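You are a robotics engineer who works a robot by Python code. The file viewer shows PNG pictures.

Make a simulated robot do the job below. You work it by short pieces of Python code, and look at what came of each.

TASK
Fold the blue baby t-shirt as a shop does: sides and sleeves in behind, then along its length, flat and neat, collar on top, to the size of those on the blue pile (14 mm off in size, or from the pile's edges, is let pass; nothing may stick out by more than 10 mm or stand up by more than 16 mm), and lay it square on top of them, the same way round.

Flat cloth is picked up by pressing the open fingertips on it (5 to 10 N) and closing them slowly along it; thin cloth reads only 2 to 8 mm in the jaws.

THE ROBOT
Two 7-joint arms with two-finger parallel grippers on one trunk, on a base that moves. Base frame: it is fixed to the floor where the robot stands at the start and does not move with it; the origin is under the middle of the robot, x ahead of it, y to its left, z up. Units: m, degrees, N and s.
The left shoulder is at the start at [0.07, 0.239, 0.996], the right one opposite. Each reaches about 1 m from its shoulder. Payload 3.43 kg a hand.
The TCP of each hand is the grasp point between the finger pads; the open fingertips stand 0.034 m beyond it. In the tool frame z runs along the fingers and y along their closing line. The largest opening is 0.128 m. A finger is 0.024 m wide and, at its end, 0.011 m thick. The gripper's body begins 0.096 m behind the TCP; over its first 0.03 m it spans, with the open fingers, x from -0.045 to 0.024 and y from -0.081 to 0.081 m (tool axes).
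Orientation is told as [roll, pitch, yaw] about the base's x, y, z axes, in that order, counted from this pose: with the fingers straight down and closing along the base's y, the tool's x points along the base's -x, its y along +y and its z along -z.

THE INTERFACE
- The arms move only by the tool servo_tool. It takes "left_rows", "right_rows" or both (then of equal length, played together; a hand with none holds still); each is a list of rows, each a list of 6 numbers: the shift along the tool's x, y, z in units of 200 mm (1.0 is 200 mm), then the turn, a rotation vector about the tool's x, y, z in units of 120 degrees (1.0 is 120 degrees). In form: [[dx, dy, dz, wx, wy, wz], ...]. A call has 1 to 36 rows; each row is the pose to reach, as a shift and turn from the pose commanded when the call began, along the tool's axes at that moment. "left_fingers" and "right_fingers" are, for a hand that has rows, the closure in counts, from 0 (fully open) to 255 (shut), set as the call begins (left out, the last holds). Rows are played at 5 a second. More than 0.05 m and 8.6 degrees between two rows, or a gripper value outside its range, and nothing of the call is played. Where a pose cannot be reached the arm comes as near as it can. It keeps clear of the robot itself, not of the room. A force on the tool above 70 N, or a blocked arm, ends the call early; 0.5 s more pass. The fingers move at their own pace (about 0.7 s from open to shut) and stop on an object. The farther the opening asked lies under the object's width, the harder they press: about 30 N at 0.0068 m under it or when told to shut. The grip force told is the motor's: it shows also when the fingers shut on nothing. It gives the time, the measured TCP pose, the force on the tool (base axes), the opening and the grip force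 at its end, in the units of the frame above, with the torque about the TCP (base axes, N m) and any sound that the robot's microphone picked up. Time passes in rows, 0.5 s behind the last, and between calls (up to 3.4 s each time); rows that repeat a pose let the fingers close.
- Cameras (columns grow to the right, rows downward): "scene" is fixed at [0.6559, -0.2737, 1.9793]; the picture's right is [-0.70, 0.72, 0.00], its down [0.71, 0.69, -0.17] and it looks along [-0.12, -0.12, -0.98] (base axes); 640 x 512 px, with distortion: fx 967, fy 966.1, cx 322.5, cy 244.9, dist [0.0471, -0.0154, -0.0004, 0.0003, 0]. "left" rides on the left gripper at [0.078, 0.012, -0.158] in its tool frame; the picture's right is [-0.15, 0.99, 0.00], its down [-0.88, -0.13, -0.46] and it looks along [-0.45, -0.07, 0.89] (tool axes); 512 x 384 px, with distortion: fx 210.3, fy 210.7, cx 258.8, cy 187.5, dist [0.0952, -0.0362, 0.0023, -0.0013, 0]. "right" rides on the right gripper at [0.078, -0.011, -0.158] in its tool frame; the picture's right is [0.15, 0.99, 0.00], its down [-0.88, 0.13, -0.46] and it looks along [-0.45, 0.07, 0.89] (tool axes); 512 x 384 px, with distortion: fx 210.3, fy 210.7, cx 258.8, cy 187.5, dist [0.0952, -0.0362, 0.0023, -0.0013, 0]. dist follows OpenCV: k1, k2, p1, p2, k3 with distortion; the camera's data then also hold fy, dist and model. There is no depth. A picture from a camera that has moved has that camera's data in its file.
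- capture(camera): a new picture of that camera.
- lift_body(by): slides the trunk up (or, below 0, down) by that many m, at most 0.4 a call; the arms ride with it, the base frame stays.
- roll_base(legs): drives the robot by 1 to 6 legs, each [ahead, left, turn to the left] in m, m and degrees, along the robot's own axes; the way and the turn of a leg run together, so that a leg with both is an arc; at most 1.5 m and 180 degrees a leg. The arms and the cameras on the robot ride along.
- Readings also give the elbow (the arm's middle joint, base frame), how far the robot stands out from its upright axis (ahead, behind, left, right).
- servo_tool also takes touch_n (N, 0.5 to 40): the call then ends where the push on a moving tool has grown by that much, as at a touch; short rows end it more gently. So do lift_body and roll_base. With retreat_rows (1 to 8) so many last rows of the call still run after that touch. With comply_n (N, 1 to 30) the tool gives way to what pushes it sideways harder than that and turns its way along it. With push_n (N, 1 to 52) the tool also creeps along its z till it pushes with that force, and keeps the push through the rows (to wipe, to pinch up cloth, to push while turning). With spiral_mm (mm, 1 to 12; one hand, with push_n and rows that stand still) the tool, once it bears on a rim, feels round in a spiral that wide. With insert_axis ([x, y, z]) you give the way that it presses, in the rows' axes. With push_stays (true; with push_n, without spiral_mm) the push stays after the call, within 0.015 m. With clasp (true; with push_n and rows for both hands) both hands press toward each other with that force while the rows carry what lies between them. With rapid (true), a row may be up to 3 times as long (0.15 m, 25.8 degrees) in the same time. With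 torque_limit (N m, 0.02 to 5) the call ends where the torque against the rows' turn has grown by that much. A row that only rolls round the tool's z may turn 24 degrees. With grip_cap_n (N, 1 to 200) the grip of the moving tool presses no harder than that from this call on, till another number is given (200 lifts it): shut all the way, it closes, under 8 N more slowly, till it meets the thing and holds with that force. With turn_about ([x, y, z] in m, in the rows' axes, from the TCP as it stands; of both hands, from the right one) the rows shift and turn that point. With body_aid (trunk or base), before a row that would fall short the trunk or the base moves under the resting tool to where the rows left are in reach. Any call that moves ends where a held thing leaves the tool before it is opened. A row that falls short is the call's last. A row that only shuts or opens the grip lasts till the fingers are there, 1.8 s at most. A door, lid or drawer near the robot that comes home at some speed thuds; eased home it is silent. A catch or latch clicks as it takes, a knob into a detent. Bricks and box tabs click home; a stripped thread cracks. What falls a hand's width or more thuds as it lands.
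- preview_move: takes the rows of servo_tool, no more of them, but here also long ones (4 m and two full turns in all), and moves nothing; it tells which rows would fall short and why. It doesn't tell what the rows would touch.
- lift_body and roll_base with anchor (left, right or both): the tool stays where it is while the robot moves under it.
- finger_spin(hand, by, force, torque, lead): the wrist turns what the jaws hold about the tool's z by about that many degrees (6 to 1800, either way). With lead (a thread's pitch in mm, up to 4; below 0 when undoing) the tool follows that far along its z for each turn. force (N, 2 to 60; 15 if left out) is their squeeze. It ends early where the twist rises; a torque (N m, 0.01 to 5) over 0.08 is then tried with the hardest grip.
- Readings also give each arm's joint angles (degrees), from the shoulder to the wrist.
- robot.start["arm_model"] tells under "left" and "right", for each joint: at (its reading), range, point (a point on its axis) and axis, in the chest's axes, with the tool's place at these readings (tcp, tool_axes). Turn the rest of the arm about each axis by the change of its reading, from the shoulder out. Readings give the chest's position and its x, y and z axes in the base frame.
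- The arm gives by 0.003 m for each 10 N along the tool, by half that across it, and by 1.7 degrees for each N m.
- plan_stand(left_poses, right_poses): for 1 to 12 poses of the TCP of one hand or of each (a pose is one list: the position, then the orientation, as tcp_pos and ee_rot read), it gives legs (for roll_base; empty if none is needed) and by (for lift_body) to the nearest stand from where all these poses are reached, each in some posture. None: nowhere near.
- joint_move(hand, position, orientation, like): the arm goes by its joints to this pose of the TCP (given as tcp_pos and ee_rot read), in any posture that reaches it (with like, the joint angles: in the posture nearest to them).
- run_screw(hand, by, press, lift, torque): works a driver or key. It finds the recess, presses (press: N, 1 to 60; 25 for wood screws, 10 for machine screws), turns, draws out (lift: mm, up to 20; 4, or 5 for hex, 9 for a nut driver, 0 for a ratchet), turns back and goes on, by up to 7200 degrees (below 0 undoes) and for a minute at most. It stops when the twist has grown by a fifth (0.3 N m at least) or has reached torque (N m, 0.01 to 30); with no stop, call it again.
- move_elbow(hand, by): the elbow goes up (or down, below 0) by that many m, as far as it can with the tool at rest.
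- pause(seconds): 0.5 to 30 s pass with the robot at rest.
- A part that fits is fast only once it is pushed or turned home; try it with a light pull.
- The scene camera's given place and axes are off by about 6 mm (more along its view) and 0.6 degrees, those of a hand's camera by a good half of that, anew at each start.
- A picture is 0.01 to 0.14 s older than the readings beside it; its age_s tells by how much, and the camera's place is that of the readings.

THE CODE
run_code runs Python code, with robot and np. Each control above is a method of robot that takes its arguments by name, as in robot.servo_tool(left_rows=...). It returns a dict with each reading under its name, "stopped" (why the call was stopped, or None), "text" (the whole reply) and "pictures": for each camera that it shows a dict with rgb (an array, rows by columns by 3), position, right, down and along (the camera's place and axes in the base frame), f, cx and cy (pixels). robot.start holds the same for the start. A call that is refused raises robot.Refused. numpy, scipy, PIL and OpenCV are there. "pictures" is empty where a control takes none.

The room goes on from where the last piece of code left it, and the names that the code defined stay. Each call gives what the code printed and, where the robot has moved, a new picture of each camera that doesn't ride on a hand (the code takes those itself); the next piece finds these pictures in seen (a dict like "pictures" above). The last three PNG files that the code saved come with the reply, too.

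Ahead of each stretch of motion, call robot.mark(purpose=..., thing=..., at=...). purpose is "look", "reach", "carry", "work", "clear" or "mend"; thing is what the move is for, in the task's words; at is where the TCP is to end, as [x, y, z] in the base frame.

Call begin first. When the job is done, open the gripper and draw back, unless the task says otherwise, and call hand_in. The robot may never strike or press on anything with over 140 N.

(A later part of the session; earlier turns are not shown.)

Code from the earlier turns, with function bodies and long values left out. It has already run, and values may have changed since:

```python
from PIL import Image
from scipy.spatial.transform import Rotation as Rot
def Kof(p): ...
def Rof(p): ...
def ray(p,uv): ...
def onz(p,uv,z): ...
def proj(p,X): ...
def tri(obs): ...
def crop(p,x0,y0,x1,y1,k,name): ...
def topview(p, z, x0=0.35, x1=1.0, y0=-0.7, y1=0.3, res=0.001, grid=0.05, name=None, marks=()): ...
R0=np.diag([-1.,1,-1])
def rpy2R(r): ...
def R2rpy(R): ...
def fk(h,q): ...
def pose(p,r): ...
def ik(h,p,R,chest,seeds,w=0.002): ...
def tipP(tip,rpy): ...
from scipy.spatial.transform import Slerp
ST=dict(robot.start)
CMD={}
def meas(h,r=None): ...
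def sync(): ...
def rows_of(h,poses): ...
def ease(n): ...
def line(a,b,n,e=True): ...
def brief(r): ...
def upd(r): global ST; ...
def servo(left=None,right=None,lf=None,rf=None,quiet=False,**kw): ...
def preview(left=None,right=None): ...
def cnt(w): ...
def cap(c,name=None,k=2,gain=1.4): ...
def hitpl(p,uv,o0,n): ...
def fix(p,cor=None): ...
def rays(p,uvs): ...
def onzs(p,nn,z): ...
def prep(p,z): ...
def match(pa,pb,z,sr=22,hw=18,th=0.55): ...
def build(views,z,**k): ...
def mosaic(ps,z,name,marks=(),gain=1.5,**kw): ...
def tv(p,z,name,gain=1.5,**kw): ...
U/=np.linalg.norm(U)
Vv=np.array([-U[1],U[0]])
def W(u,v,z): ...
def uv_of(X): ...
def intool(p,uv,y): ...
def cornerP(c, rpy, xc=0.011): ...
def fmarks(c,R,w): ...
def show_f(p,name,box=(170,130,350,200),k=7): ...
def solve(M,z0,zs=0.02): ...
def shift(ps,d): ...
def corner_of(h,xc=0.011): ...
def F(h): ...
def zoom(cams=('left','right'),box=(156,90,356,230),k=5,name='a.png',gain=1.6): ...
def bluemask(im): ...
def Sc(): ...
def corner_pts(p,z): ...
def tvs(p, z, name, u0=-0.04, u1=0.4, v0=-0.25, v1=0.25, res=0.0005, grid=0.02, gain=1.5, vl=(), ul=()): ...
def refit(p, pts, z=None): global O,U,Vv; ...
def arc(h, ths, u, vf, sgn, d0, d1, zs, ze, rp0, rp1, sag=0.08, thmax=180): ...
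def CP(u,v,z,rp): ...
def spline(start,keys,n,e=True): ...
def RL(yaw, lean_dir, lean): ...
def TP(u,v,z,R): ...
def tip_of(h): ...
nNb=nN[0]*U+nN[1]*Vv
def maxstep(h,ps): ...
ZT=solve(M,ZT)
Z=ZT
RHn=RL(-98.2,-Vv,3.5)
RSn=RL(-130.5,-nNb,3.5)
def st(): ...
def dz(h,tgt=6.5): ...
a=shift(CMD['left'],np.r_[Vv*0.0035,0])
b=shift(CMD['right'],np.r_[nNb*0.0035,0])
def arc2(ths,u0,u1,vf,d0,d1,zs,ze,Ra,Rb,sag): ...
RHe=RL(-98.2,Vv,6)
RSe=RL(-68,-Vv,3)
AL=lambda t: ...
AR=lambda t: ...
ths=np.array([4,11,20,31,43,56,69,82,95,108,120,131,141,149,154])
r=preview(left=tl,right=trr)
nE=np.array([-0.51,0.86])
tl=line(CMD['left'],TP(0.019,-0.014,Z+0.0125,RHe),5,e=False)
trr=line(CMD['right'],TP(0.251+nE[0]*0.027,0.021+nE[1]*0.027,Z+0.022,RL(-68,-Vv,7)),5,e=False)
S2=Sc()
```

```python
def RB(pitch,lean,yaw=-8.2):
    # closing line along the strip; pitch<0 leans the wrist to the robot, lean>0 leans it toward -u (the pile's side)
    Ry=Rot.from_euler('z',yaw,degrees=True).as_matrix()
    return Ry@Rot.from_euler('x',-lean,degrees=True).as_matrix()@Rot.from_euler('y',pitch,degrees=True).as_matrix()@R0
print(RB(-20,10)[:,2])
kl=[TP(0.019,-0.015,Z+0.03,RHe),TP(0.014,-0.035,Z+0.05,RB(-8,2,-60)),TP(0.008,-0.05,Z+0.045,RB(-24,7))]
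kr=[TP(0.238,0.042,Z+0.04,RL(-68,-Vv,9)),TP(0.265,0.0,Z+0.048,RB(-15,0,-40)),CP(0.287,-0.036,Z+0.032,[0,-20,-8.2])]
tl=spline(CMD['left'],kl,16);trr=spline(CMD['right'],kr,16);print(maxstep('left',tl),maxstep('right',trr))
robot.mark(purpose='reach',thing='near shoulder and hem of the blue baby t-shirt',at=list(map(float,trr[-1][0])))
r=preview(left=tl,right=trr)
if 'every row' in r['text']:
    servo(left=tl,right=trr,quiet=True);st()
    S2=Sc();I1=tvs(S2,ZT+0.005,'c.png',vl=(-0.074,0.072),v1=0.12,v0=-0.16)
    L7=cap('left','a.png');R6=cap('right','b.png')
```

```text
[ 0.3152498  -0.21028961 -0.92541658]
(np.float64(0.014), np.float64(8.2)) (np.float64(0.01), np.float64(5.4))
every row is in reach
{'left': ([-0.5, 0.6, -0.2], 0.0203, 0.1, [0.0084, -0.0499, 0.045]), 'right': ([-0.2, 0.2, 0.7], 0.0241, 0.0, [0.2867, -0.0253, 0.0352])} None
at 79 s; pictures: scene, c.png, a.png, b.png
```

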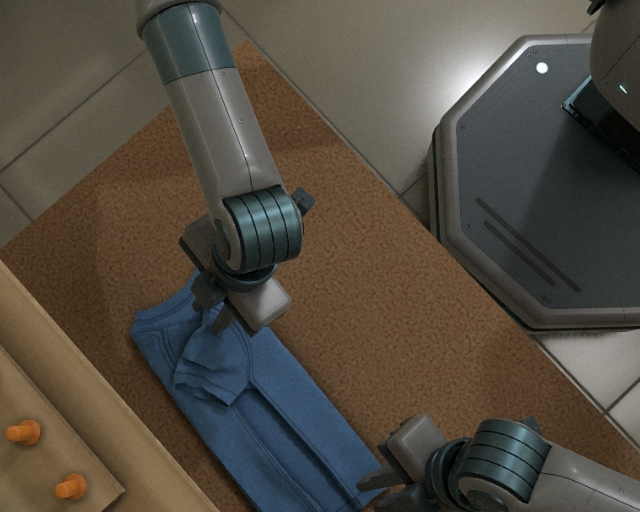

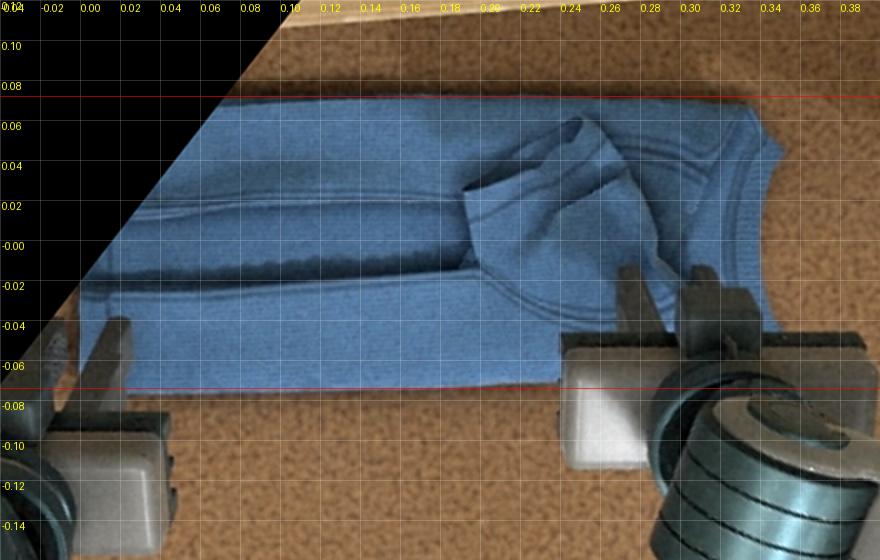

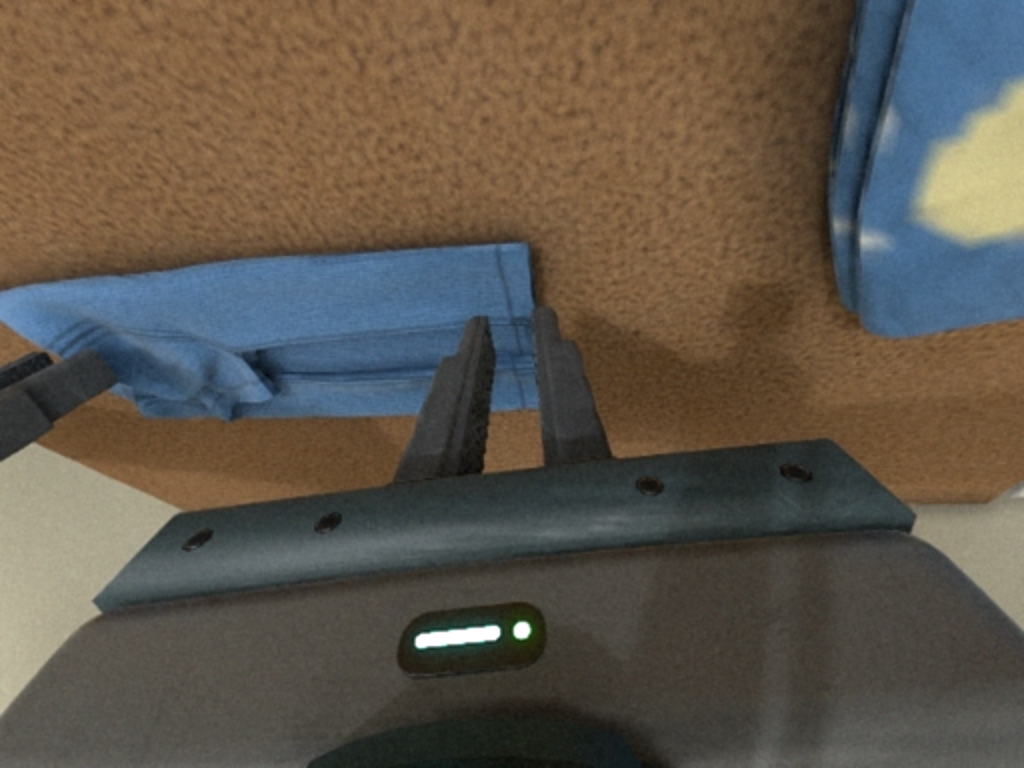

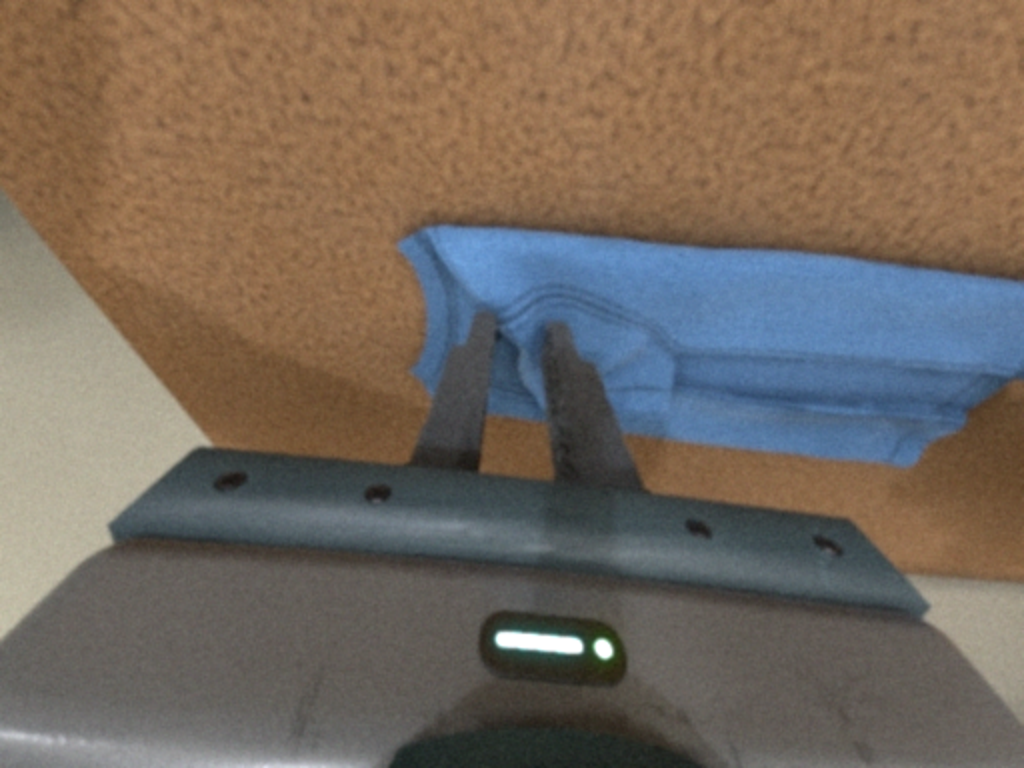

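```python
tvs(R6,ZT+0.005,'a.png',vl=(-0.074,0.072),u0=0.1,u1=0.38,v1=0.1,v0=-0.1,res=0.00028,gain=1.7)
Image.fromarray(np.clip(L7['rgb']*1.9,0,255).astype('u1')).crop((0,110,280,230)).resize((1400,600),Image.BICUBIC).save('b.png')
Image.fromarray(np.clip(S2['rgb']*1.9,0,255).astype('u1')).crop((120,270,320,470)).resize((1000,1000),Image.BICUBIC).save('c.png')
```

```text
at 79 s; pictures: a.png, b.png, c.png
```

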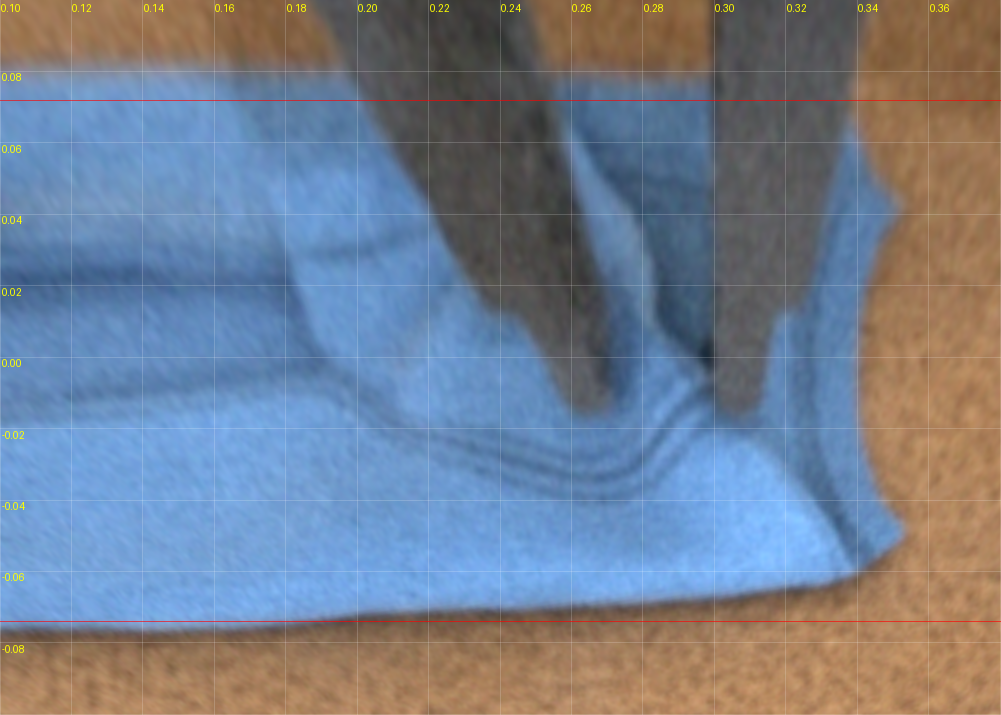

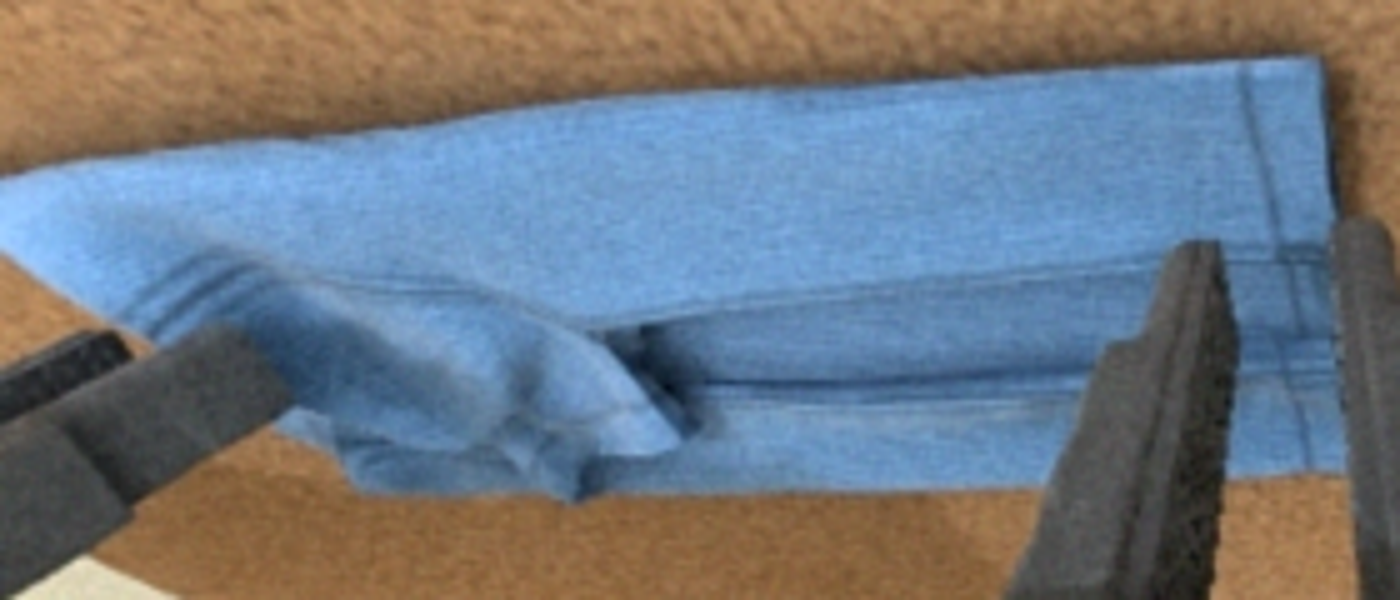

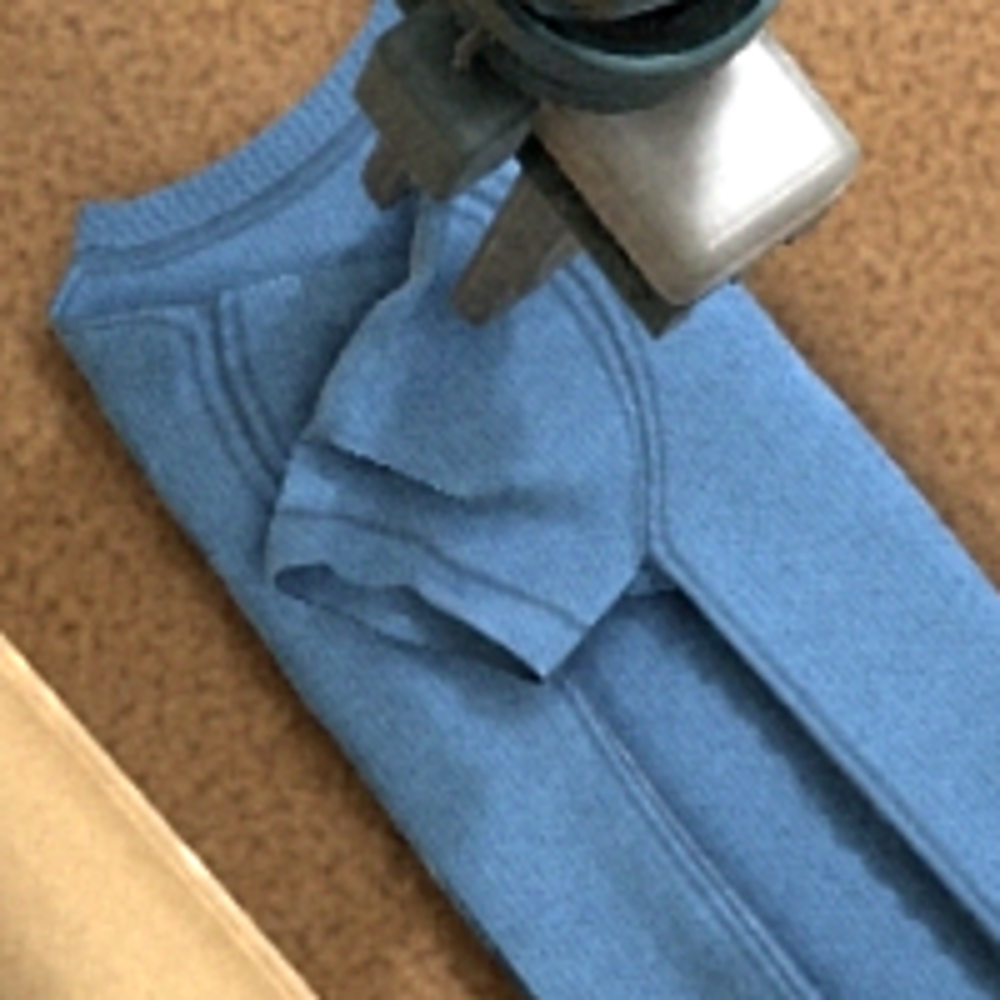

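```python
robot.mark(purpose='work',thing='smooth the near sleeve of the blue baby t-shirt',at=list(map(float,CP(0.284,-0.046,Z+0.0105,[0,-18,-8.2])[0])))
trr=spline(CMD['right'],[CP(0.276,-0.028,Z+0.022,[0,-18,-8.2]),CP(0.276,-0.028,Z+0.0108,[0,-18,-8.2])],4)
trr+=line(trr[-1],CP(0.284,-0.046,Z+0.0102,[0,-18,-8.2]),5)
servo(right=trr,quiet=True);st()
R7=cap('right');S2=Sc()
tvs(R7,ZT+0.005,'a.png',vl=(-0.074,0.072),u0=0.1,u1=0.38,v1=0.1,v0=-0.1,res=0.00028,gain=1.7)
Image.fromarray(np.clip(S2['rgb']*1.9,0,255).astype('u1')).crop((120,270,320,470)).resize((1000,1000),Image.BICUBIC).save('c.png')
```

```text
{'left': ([-0.3, 0.3, -0.4], 0.0203, 0.1, [0.0082, -0.0499, 0.045]), 'right': ([0.0, 0.3, 0.6], 0.0241, 0.1, [0.2837, -0.0359, 0.0132])} None
at 81 s; pictures: scene, a.png, c.png
```

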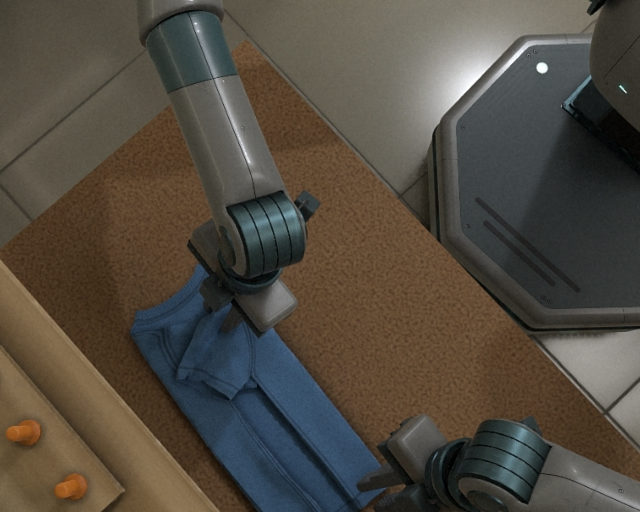

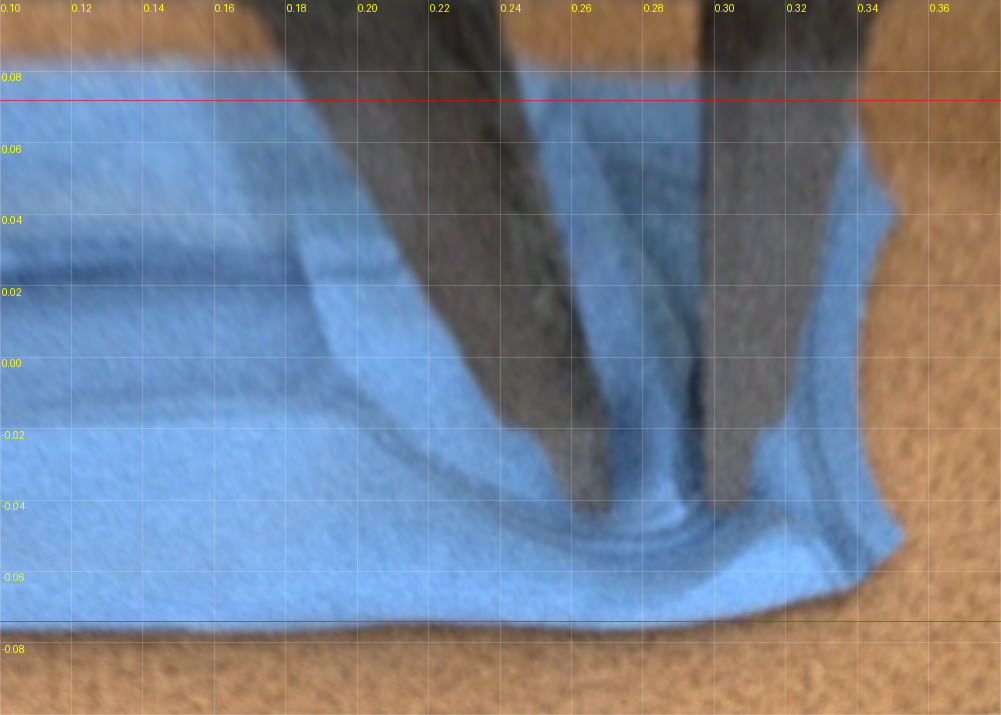

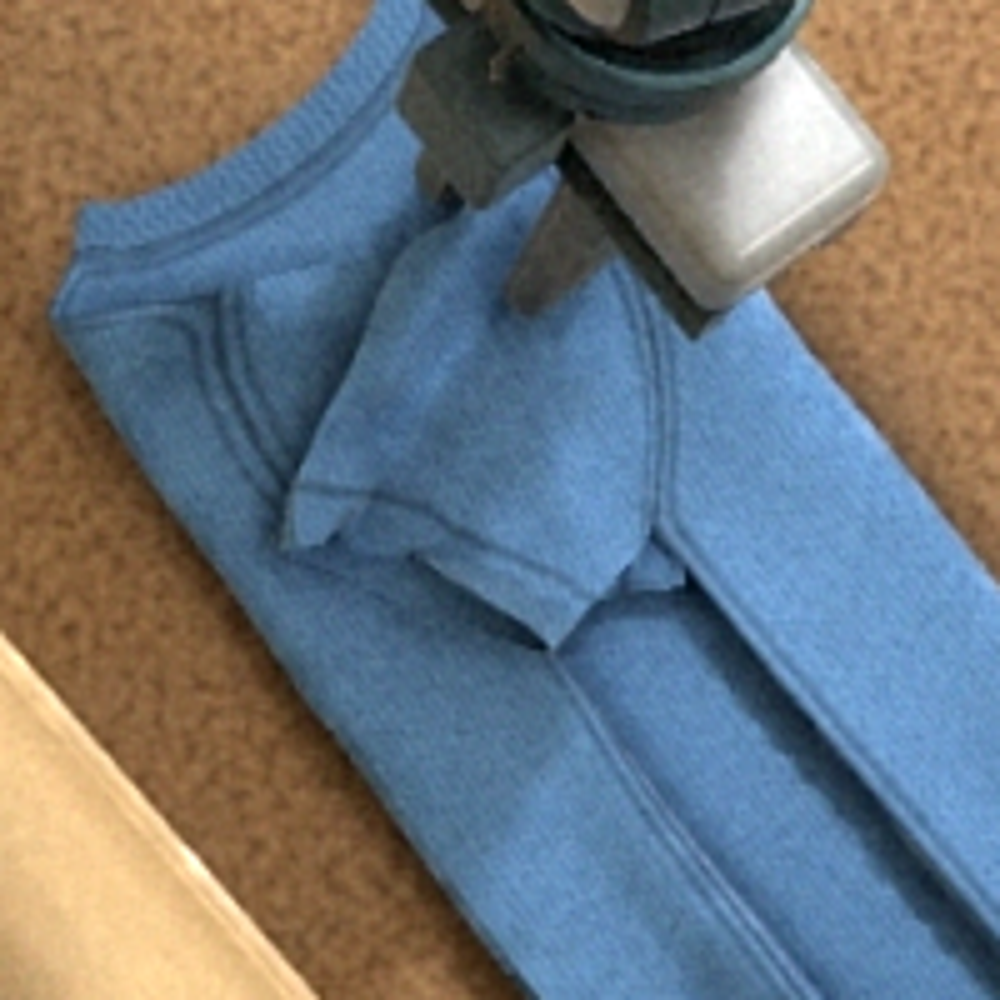

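```python
from scipy.spatial import cKDTree
def boxpts(lo,hi,s=0.008):
    ax=[np.linspace(a,b,max(2,int((b-a)/s)+1)) for a,b in zip(lo,hi)]
    G=np.stack(np.meshgrid(*ax,indexing='ij'),-1).reshape(-1,3)
    return G[(np.isclose(G,lo)|np.isclose(G,hi)).any(1)]
def cyl(z0,z1,r):
    return np.array([[r*np.cos(a),r*np.sin(a),z] for z in np.arange(z0,z1,0.008) for a in np.linspace(0,6.28,24)])
def sph(c,r):
    i=np.arange(250)+.5;ph=np.arccos(1-2*i/250);t=np.pi*(1+5**.5)*i
    return np.array(c)+r*np.c_[np.cos(t)*np.sin(ph),np.sin(t)*np.sin(ph),np.cos(ph)]
def handpts(h,w=0.02):
    s=0.012 if h=='left' else -0.011
    return np.vstack([boxpts([-.012,-w/2-.02,-.096],[.012,w/2+.02,0.01]),boxpts([-.012,-w/2-.011,0.01],[.012,w/2+.011,0.034]),boxpts([-.026,-.081,-.15],[.026,.081,-.096]),boxpts([-.046,-.02,-.135],[0,.02,-.096]),cyl(-.2,-.15,.036),sph([0,0,-.236],.048),boxpts([.06,s-.018,-.185],[.1,s+.018,-.148])])
HP={h:handpts(h) for h in('left','right')}
def world(h,ps): return ps[0]+HP[h]@ps[1].T
def hh(pl,pr): return cKDTree(world('left',pl)).query(world('right',pr))[0].min()
def shelf(h,ps):
    X=world(h,ps);dx=np.maximum(0,0.792+0.058*X[:,1]-X[:,0]);dzz=np.maximum(0,1.098-X[:,2]);return np.hypot(dx,dzz).min()
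def low(h,ps): X=world(h,ps);m=HP[h][:,2]<-0.05;return X[m,2].min()-Z
def IP(u,v,z,R,w,side=-1):
    # pose such that the lowest vertex of the pad edge of the finger on tool side 'side' (y sign) is at (u,v,z)
    c=[R@np.array([x,side*w/2,0.034]) for x in(-0.012,0.012)];c=min(c,key=lambda a:a[2]) if abs(c[0][2]-c[1][2])>0.001 else (c[0]+c[1])/2
    return (W(u,v,z)-c,R)
for pf,pn,lf_,ln in [(-22,-48,7,7),(-22,-42,7,7),(-22,-34,-15,7),(-22,-30,-25,7),(-22,-22,-35,7),(-22,-28,-35,7),(-22,-34,-25,7)]:
    a=IP(0.022,-0.062,Z+0.005,RB(pn,ln),0.01);b=IP(0.022,0.042,Z+0.005,RB(pf,lf_),0.01)
    print(pf,pn,lf_,ln,'hh %.3f shelf %.3f'%(hh(a,b),shelf('right',b)))
```

```text
-22 -48 7 7 hh 0.013 shelf 0.059
-22 -42 7 7 hh 0.002 shelf 0.059
-22 -34 -15 7 hh 0.001 shelf 0.068
-22 -30 -25 7 hh 0.003 shelf 0.077
-22 -22 -35 7 hh 0.013 shelf 0.092
-22 -28 -35 7 hh 0.013 shelf 0.092
-22 -34 -25 7 hh 0.002 shelf 0.077
at 81 s; pictures: none, as the robot has not moved
```

```python
PF,PN,VF,VN=-18,-52,0.045,-0.061
W0=0.028
gN=IP(0.022,VN,Z+0.006,RB(PN,7),W0);gF=IP(0.023,VF,Z+0.006,RB(PF,7),W0)
hN=shift(gN,[0,0,0.022]);hF=shift(gF,[0,0,0.022])
print('hover',hh(hN,hF),shelf('right',hF),low('left',gN))
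def foldpose(s,v,pitch,lean1,H=0.105,ue=0.325):
    th=np.pi*s;u=0.02+(ue-0.02)*(1-np.cos(th))/2;z=Z+0.006+0.022*s+H*np.sin(th)
    return IP(u,v,z,RB(pitch,7+(lean1-7)*min(1,s*1.8)),0.006)
for s in np.linspace(0,1,11):
    a=foldpose(s,VN,PN,-30);b=foldpose(s,VF,PF,-42)
    print(round(s,1),'hh %.3f shelf %.3f low %.3f %.3f'%(hh(a,b),shelf('right',b),low('left',a),low('right',b)))
kl=[shift(IP(0.02,-0.062,Z+0.035,RB(-48,7),W0),[0,0,0]),hN]
kr=[CP(0.282,-0.045,Z+0.04,[0,-18,-8.2]),IP(0.19,0.025,Z+0.05,RB(-21,-6),W0),IP(0.07,0.045,Z+0.042,RB(-20,2),W0),hF]
trr=spline(CMD['right'],kr,18);tl=spline(CMD['left'],kl,9);tl+=[tl[-1]]*9
print(min(hh(a,b) for a,b in zip(tl,trr)),min(shelf('right',b) for b in trr))
ss=np.linspace(0.1,1,10)
r=preview(left=tl+[gN]+[foldpose(s,VN,PN,-30) for s in ss],right=trr+[gF]+[foldpose(s,VF,PF,-42) for s in ss])
```

```text
hover 0.03842568144637657 0.029555252742748693 0.04302487119186327
0.0 hh 0.038 shelf 0.036 low 0.044 0.086
0.1 hh 0.038 shelf 0.033 low 0.083 0.125
0.2 hh 0.038 shelf 0.036 low 0.114 0.151
0.3 hh 0.038 shelf 0.029 low 0.138 0.169
0.4 hh 0.038 shelf 0.025 low 0.153 0.177
0.5 hh 0.038 shelf 0.032 low 0.149 0.170
0.6 hh 0.038 shelf 0.039 low 0.140 0.156
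0.7 hh 0.038 shelf 0.048 low 0.127 0.143
0.8 hh 0.038 shelf 0.060 low 0.106 0.122
0.9 hh 0.038 shelf 0.075 low 0.079 0.095
1.0 hh 0.038 shelf 0.095 low 0.049 0.064
0.03842568144637636 0.029555252742748693
left hand would fall short: row 28, 29 (row 28: joint 2 at its end (1 is at the shoulder); short by 0.033 m and 0.0 degrees; no clear posture reaches the last pose from here; it does with the base 0.0 m ahead and -0.1 to the left; it does with the tool turned by [-8.0, 7.0, -10.0] degrees about the base axes; with body_aid the robot looks for a place from which the rows are in reach)
at 81 s; pictures: scene
```

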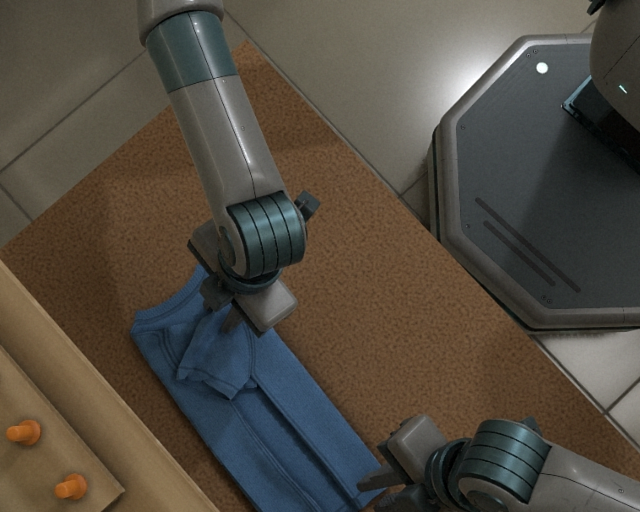

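```python
PF,PN=-20,-52
gN=IP(0.022,VN,Z+0.006,RB(PN,7),W0);gF=IP(0.023,VF,Z+0.006,RB(PF,7),W0)
hN=shift(gN,[0,0,0.022]);hF=shift(gF,[0,0,0.022])
kl=[IP(0.02,-0.062,Z+0.035,RB(-48,7),W0),hN]
kr=[CP(0.282,-0.045,Z+0.04,[0,-18,-8.2]),IP(0.19,0.025,Z+0.05,RB(-22,-6),W0),IP(0.07,0.045,Z+0.042,RB(-21,2),W0),hF]
trr=spline(CMD['right'],kr,18);tl=spline(CMD['left'],kl,9);tl+=[tl[-1]]*9
for ln,lf_ in [(-12,-35),(-5,-30)]:
    A=[foldpose(s,VN,PN,ln,ue=0.335) for s in ss];B=[foldpose(s,VF,PF,lf_,ue=0.335) for s in ss]
    print(ln,lf_,[round(hh(a,b),3) for a,b in zip(A,B)],min(shelf('right',b) for b in B))
    r=preview(left=tl+[gN]+A,right=trr+[gF]+B)
```

```text
-12 -35 [np.float64(0.031), np.float64(0.031), np.float64(0.031), np.float64(0.033), np.float64(0.038), np.float64(0.041), np.float64(0.041), np.float64(0.041), np.float64(0.041), np.float64(0.041)] 0.02704168514531562
every row is in reach
-5 -30 [np.float64(0.031), np.float64(0.031), np.float64(0.032), np.float64(0.035), np.float64(0.04), np.float64(0.041), np.float64(0.041), np.float64(0.041), np.float64(0.041), np.float64(0.041)] 0.025148334362656975
every row is in reach
at 81 s; pictures: scene
```

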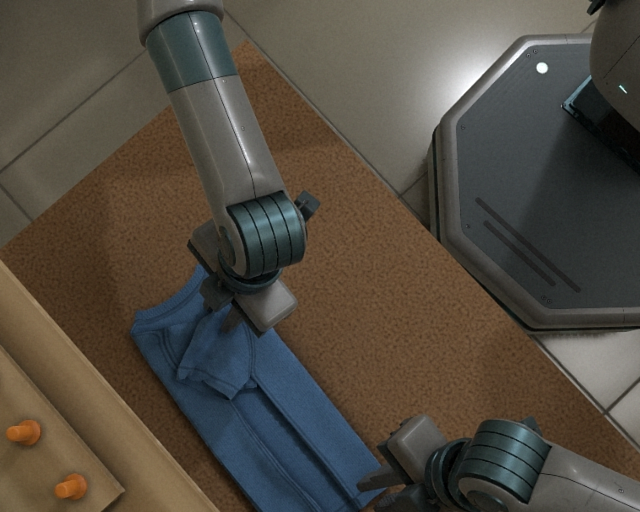

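```python
# pile frame: origin at the middle of its folded end, a toward the collar, b toward the wall
PO=np.array([0.6355,-0.026]);PA=np.array([-np.sin(np.radians(8.5)),np.cos(np.radians(8.5))]);PB=np.array([PA[1],-PA[0]])
def pile_clear(h,ps):
    X=world(h,ps);d=X[:,:2]-PO;a=d@PA;b=d@PB
    return np.sqrt(np.maximum(0,np.maximum(-a,a-0.175))**2+np.maximum(0,abs(b)-0.075)**2+np.maximum(0,X[:,2]-0.858)**2).min()
for ln in (7,5,3):print(ln,pile_clear('left',IP(0.022,VN,Z+0.005,RB(PN,ln),W0)),pile_clear('right',IP(0.022,VF,Z+0.005,RB(PF,ln),W0)))
print(pile_clear('left',IP(0.022,VN,Z+0.005,RB(PN,12),0.01)))
```

```text
7 0.01689766704266786 0.07812530153690375
5 0.02034989160191799 0.08302434854889895
3 0.02357627291673347 0.08796395002029768
0.017115000832105633
at 81 s; pictures: none, as the robot has not moved
```

```python
robot.mark(purpose='reach',thing='hem of the blue baby t-shirt',at=list(map(float,hF[0])))
trr=[CP(0.284,-0.046,Z+0.019,[0,-18,-8.2])]
trr+=spline(trr[0],kr,15);tl=spline(CMD['left'],kl,9);tl+=[tl[-1]]*7
print(min(hh(a,b) for a,b in zip(tl,trr)),maxstep('left',tl),maxstep('right',trr))
servo(left=tl,right=trr,lf=cnt(W0),rf=cnt(W0-0.001));st()
L8=cap('left','b.png');R8=cap('right')
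ims=[tvs(p,ZT+0.008,None,u0=-0.04,u1=0.11,v0=-0.1,v1=0.1,res=0.00025,vl=(VN,VF),ul=(0.022,)) for p in (L8,R8)]
I=Image.new('RGB',(sum(i.width for i in ims),ims[0].height));I.paste(ims[0],(0,0));I.paste(ims[1],(ims[0].width,0));I.save('a.png')
S3=Sc();tvs(S3,ZT+0.005,'c.png',vl=(-0.074,0.072),v1=0.12,v0=-0.12);
```

```text
0.03160397418393418 (np.float64(0.004), np.float64(4.1)) (np.float64(0.032), np.float64(1.8))
t 85.7 stopped None
  left [0.6525, -0.1494, 0.8543] [-11.5, -51.3, 0.9] F [1.0, 1.0, -2.6] w 0.0283 g 0.0 q [113.6, 25.8, -117.9, 124.4, 40.6, -65.3, 113.1] el [0.44, 0.201, 1.142]
  right [0.7763, -0.1687, 0.8602] [-7.5, -19.7, -5.8] F [-0.2, -0.1, -0.4] w 0.0269 g 0.1 q [99.3, -0.6, -92.6, 58.0, -101.9, 90.8, -114.7] el [0.494, -0.401, 1.064]
  chest [0.0052, -0.2, 0.9957] ["left joints allow a turn about the tool's z of: [310.0, -160.0]", "right joints allow a turn about the tool's z of: [310.0, -50.0]"]
{'left': ([0.7, 0.5, -2.3], 0.0283, 0.0, [0.0061, -0.053, 0.0344]), 'right': ([-0.3, 0.4, -0.1], 0.0269, 0.1, [0.0088, 0.0571, 0.0294])} None
at 86 s; pictures: scene, b.png, a.png, c.png
```

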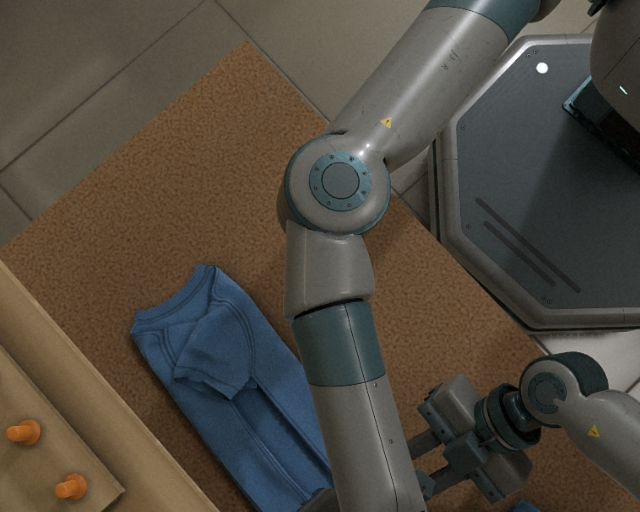

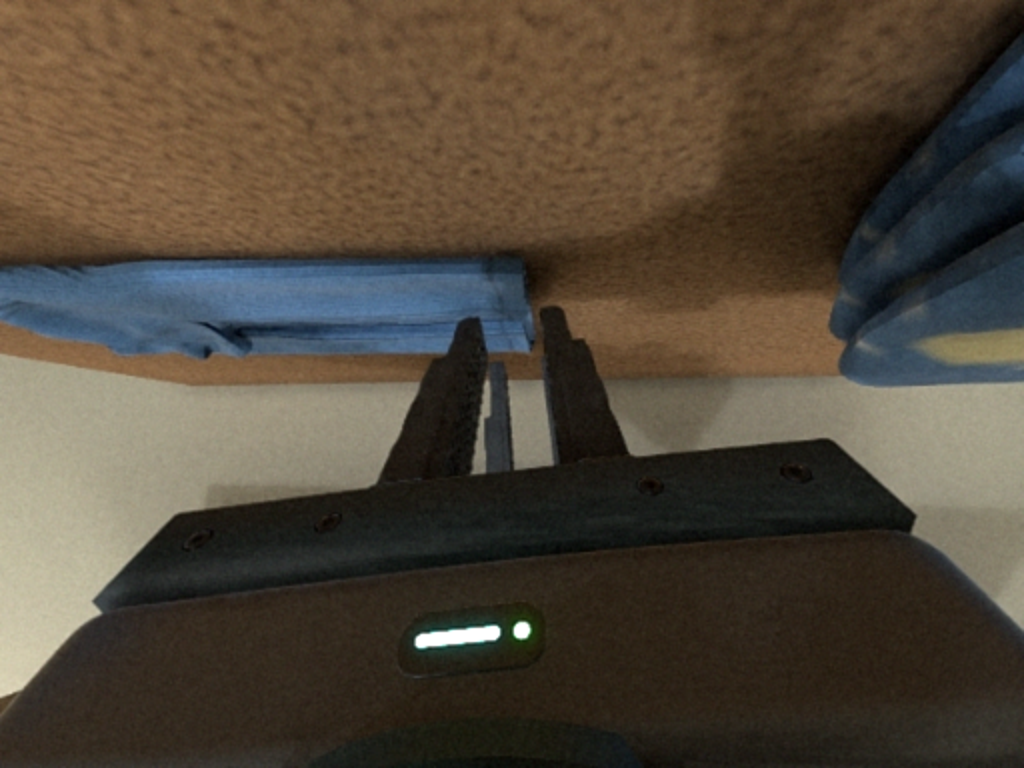

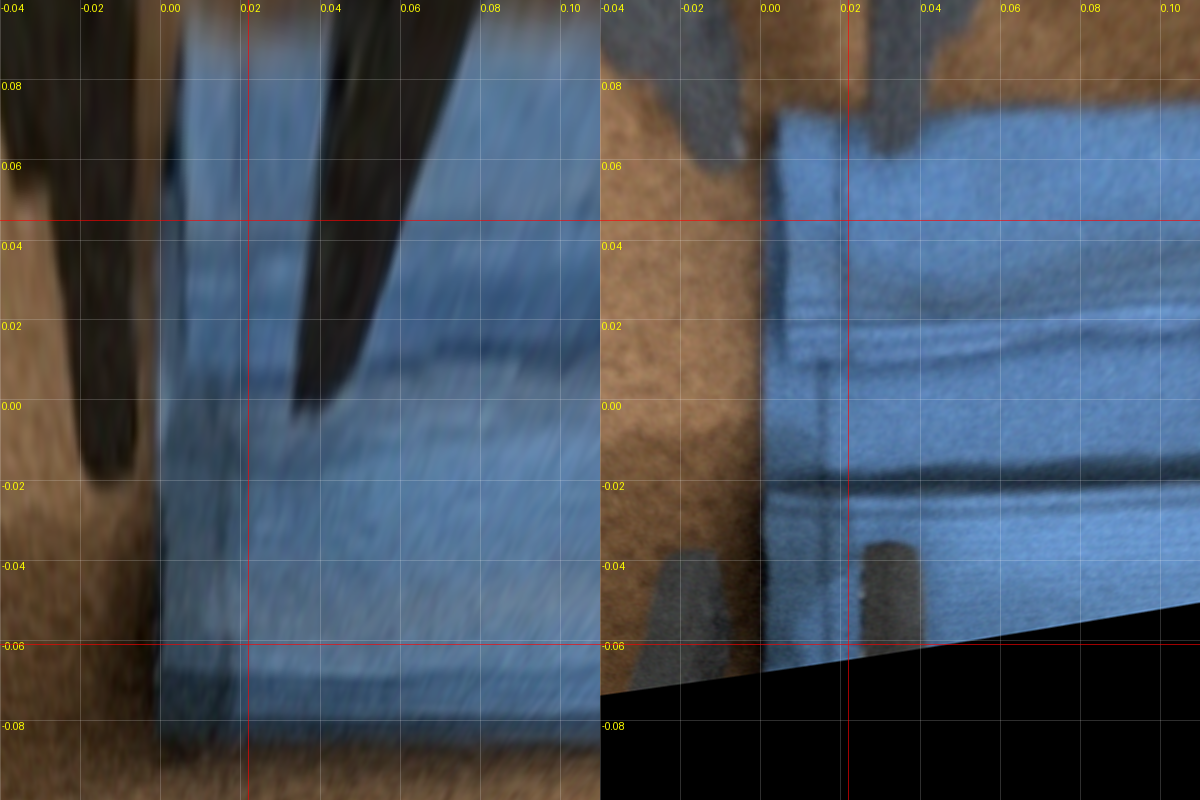

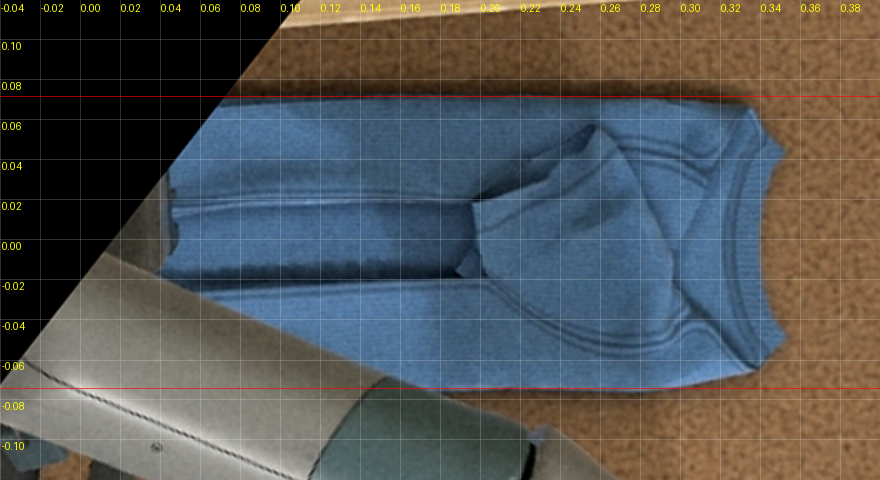

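```python
F0={h:np.array(ST[h+'_ft_force']) for h in('left','right')}
gN=IP(0.0235,VN,Z+0.0045,RB(PN,7),W0);gF=IP(0.024,VF,Z+0.005,RB(PF,7),W0-0.001)
tl=line(CMD['left'],shift(gN,[0,0,0.006]),3,e=False)+[shift(gN,[0,0,0.003]),gN]
trr=line(CMD['right'],shift(gF,[0,0,0.006]),3,e=False)+[shift(gF,[0,0,0.003]),gF]
def verts(h):
    p,R=meas(h);w=ST[h+'_width'];o=[]
    for s in(-1,1):
        c=min([p+R@np.array([x,s*y,0.034]) for x in(-0.012,0.012) for y in(w/2,w/2+0.011)],key=lambda a:a[2]);o.append(np.r_[uv_of(c),c[2]-Z].round(4).tolist())
    return o
servo(left=tl,right=trr,quiet=True);st();print(verts('left'),verts('right'))
zoom()
```

```text
{'left': ([-0.6, -0.4, 1.9], 0.0283, 0.1, [0.0077, -0.0536, 0.0124]), 'right': ([0.6, 0.4, 2.6], 0.0269, 0.9, [0.0106, 0.057, 0.0085])} None
[[0.023, -0.061, 0.0048], [-0.016, -0.0611, -0.0001]] [[0.0245, 0.0457, 0.006], [-0.0131, 0.0458, 0.0014]]
at 87 s; pictures: scene, a.png
```

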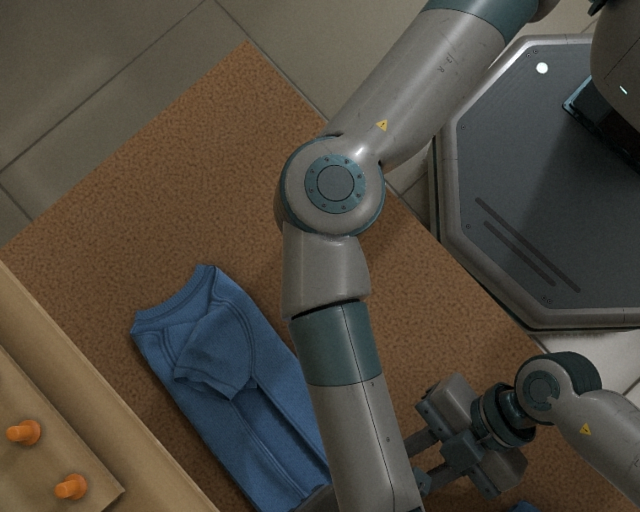

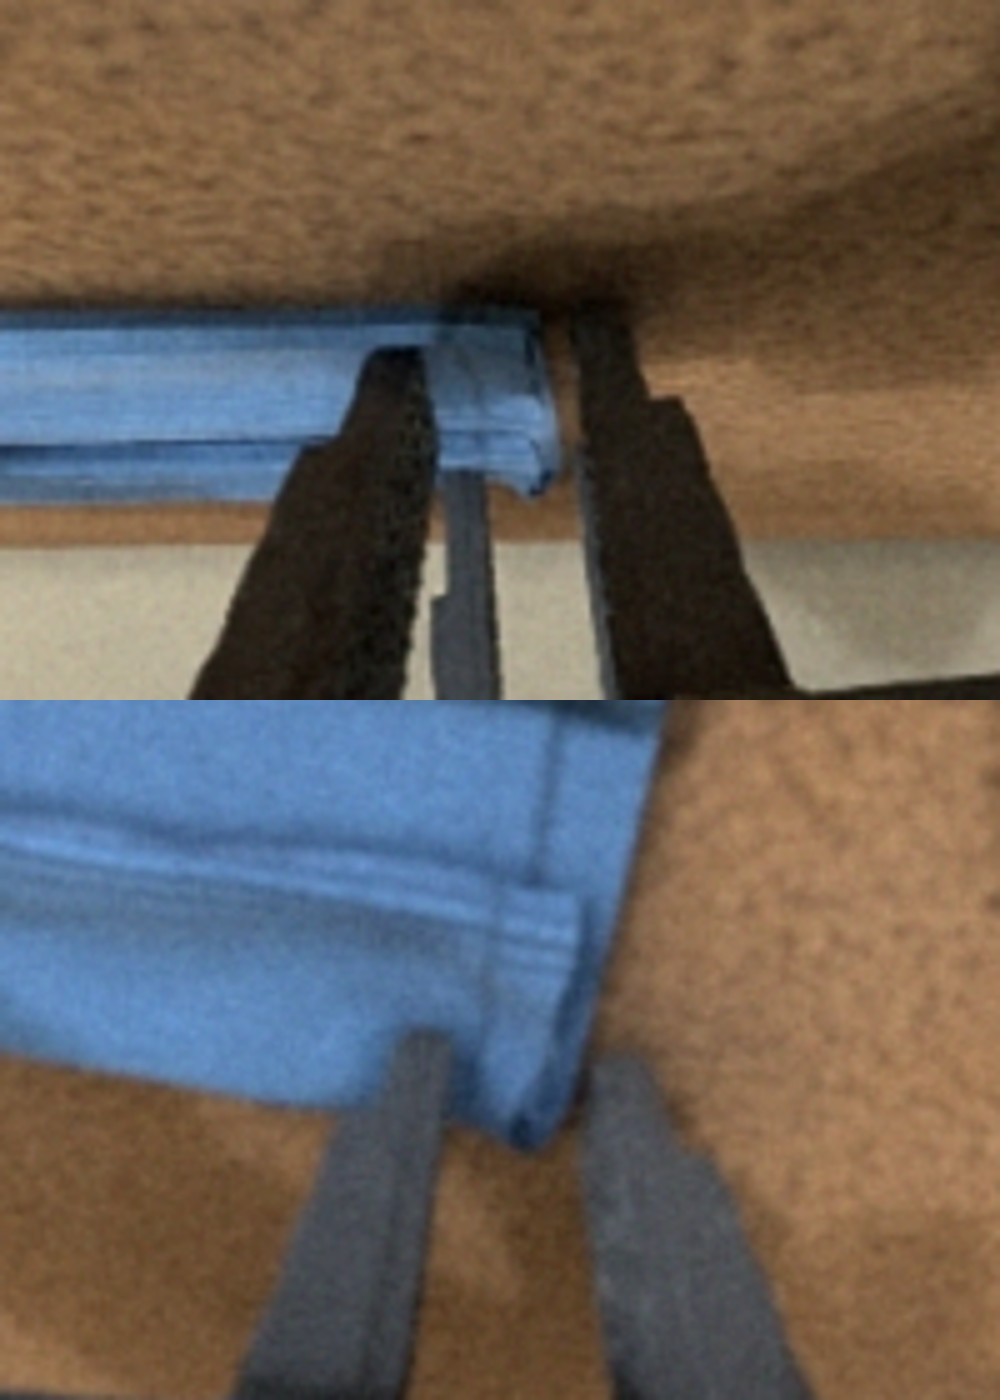

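```python
robot.mark(purpose='work',thing='pinch up the hem of the blue baby t-shirt',at=list(map(float,CMD['right'][0]+np.r_[U*0.01,-0.001])))
zl,zr=0.0045,0.005
for w,ln in ((0.021,7),(0.0145,8.5)):
    zl+=dz('left');zr+=dz('right')
    servo(left=[IP(0.0235,VN,Z+zl,RB(PN,ln),w)],right=[IP(0.024,VF,Z+zr,RB(PF,ln),w)],lf=cnt(w),rf=cnt(w),quiet=True);st();print(verts('left'),verts('right'))
zoom()
```

```text
{'left': ([-0.3, 0.8, 4.6], 0.0213, 0.1, [0.0107, -0.0538, 0.0119]), 'right': ([0.9, 1.5, 6.0], 0.0213, 1.5, [0.0115, 0.0567, 0.0081])} None
[[0.0225, -0.0612, 0.0038], [-0.0096, -0.0612, -0.0002]] [[0.0225, 0.0454, 0.0053], [-0.0096, 0.0455, 0.0014]]
{'left': ([-0.4, 2.3, 5.7], 0.0147, 0.0, [0.0134, -0.0535, 0.0121]), 'right': ([0.0, 1.2, 6.2], 0.015, 0.1, [0.0147, 0.0563, 0.0081])} None
[[0.0221, -0.0608, 0.0038], [-0.0033, -0.0609, 0.0]] [[0.0227, 0.045, 0.0051], [-0.003, 0.0451, 0.0013]]
at 89 s; pictures: scene, a.png
```

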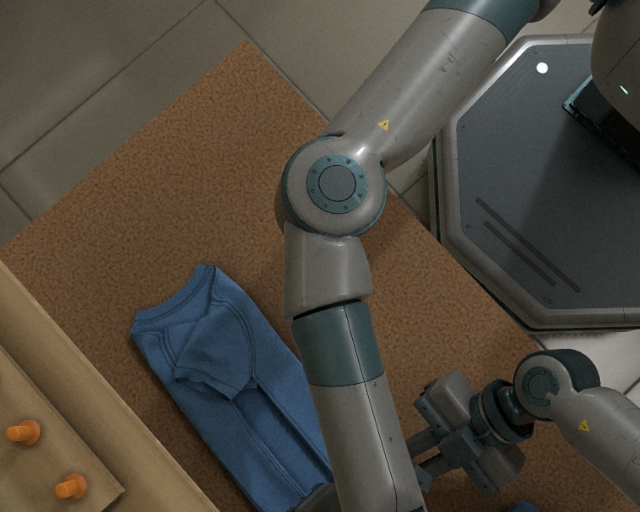

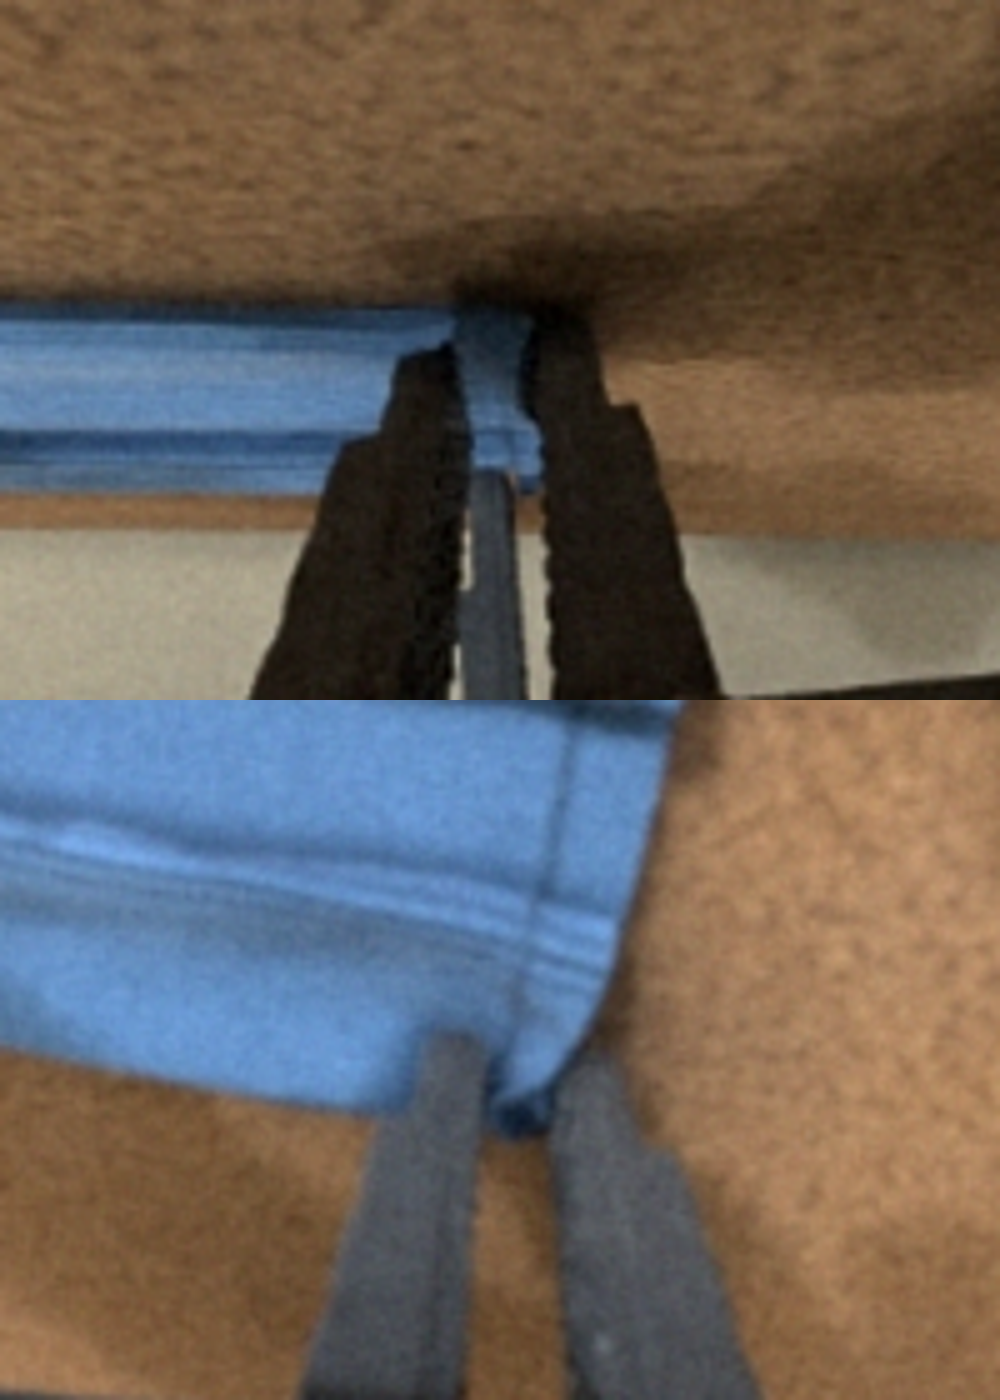

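```python
a=IP(0.0235,VN,Z+zl,RB(PN,10),0.006);b=IP(0.024,VF,Z+zr,RB(PF,10),0.006)
servo(left=[a,a],right=[b,b],lf=255,rf=255,quiet=True);st();print(verts('left'),verts('right'))
zoom()
S3=Sc();tvs(S3,ZT+0.005,'c.png',vl=(-0.074,0.072),ul=(0.352,),v1=0.12,v0=-0.12);
```

```text
{'left': ([0.3, 2.0, 5.5], 0.0042, 9.7, [0.0171, -0.0531, 0.0129]), 'right': ([-0.3, 2.5, 5.6], 0.007, 3.1, [0.0189, 0.0557, 0.0084])} None
[[0.0208, -0.0604, 0.0039], [0.0059, -0.0605, 0.0013]] [[0.0231, 0.0444, 0.005], [0.0053, 0.0444, 0.002]]
at 90 s; pictures: scene, a.png, c.png
```

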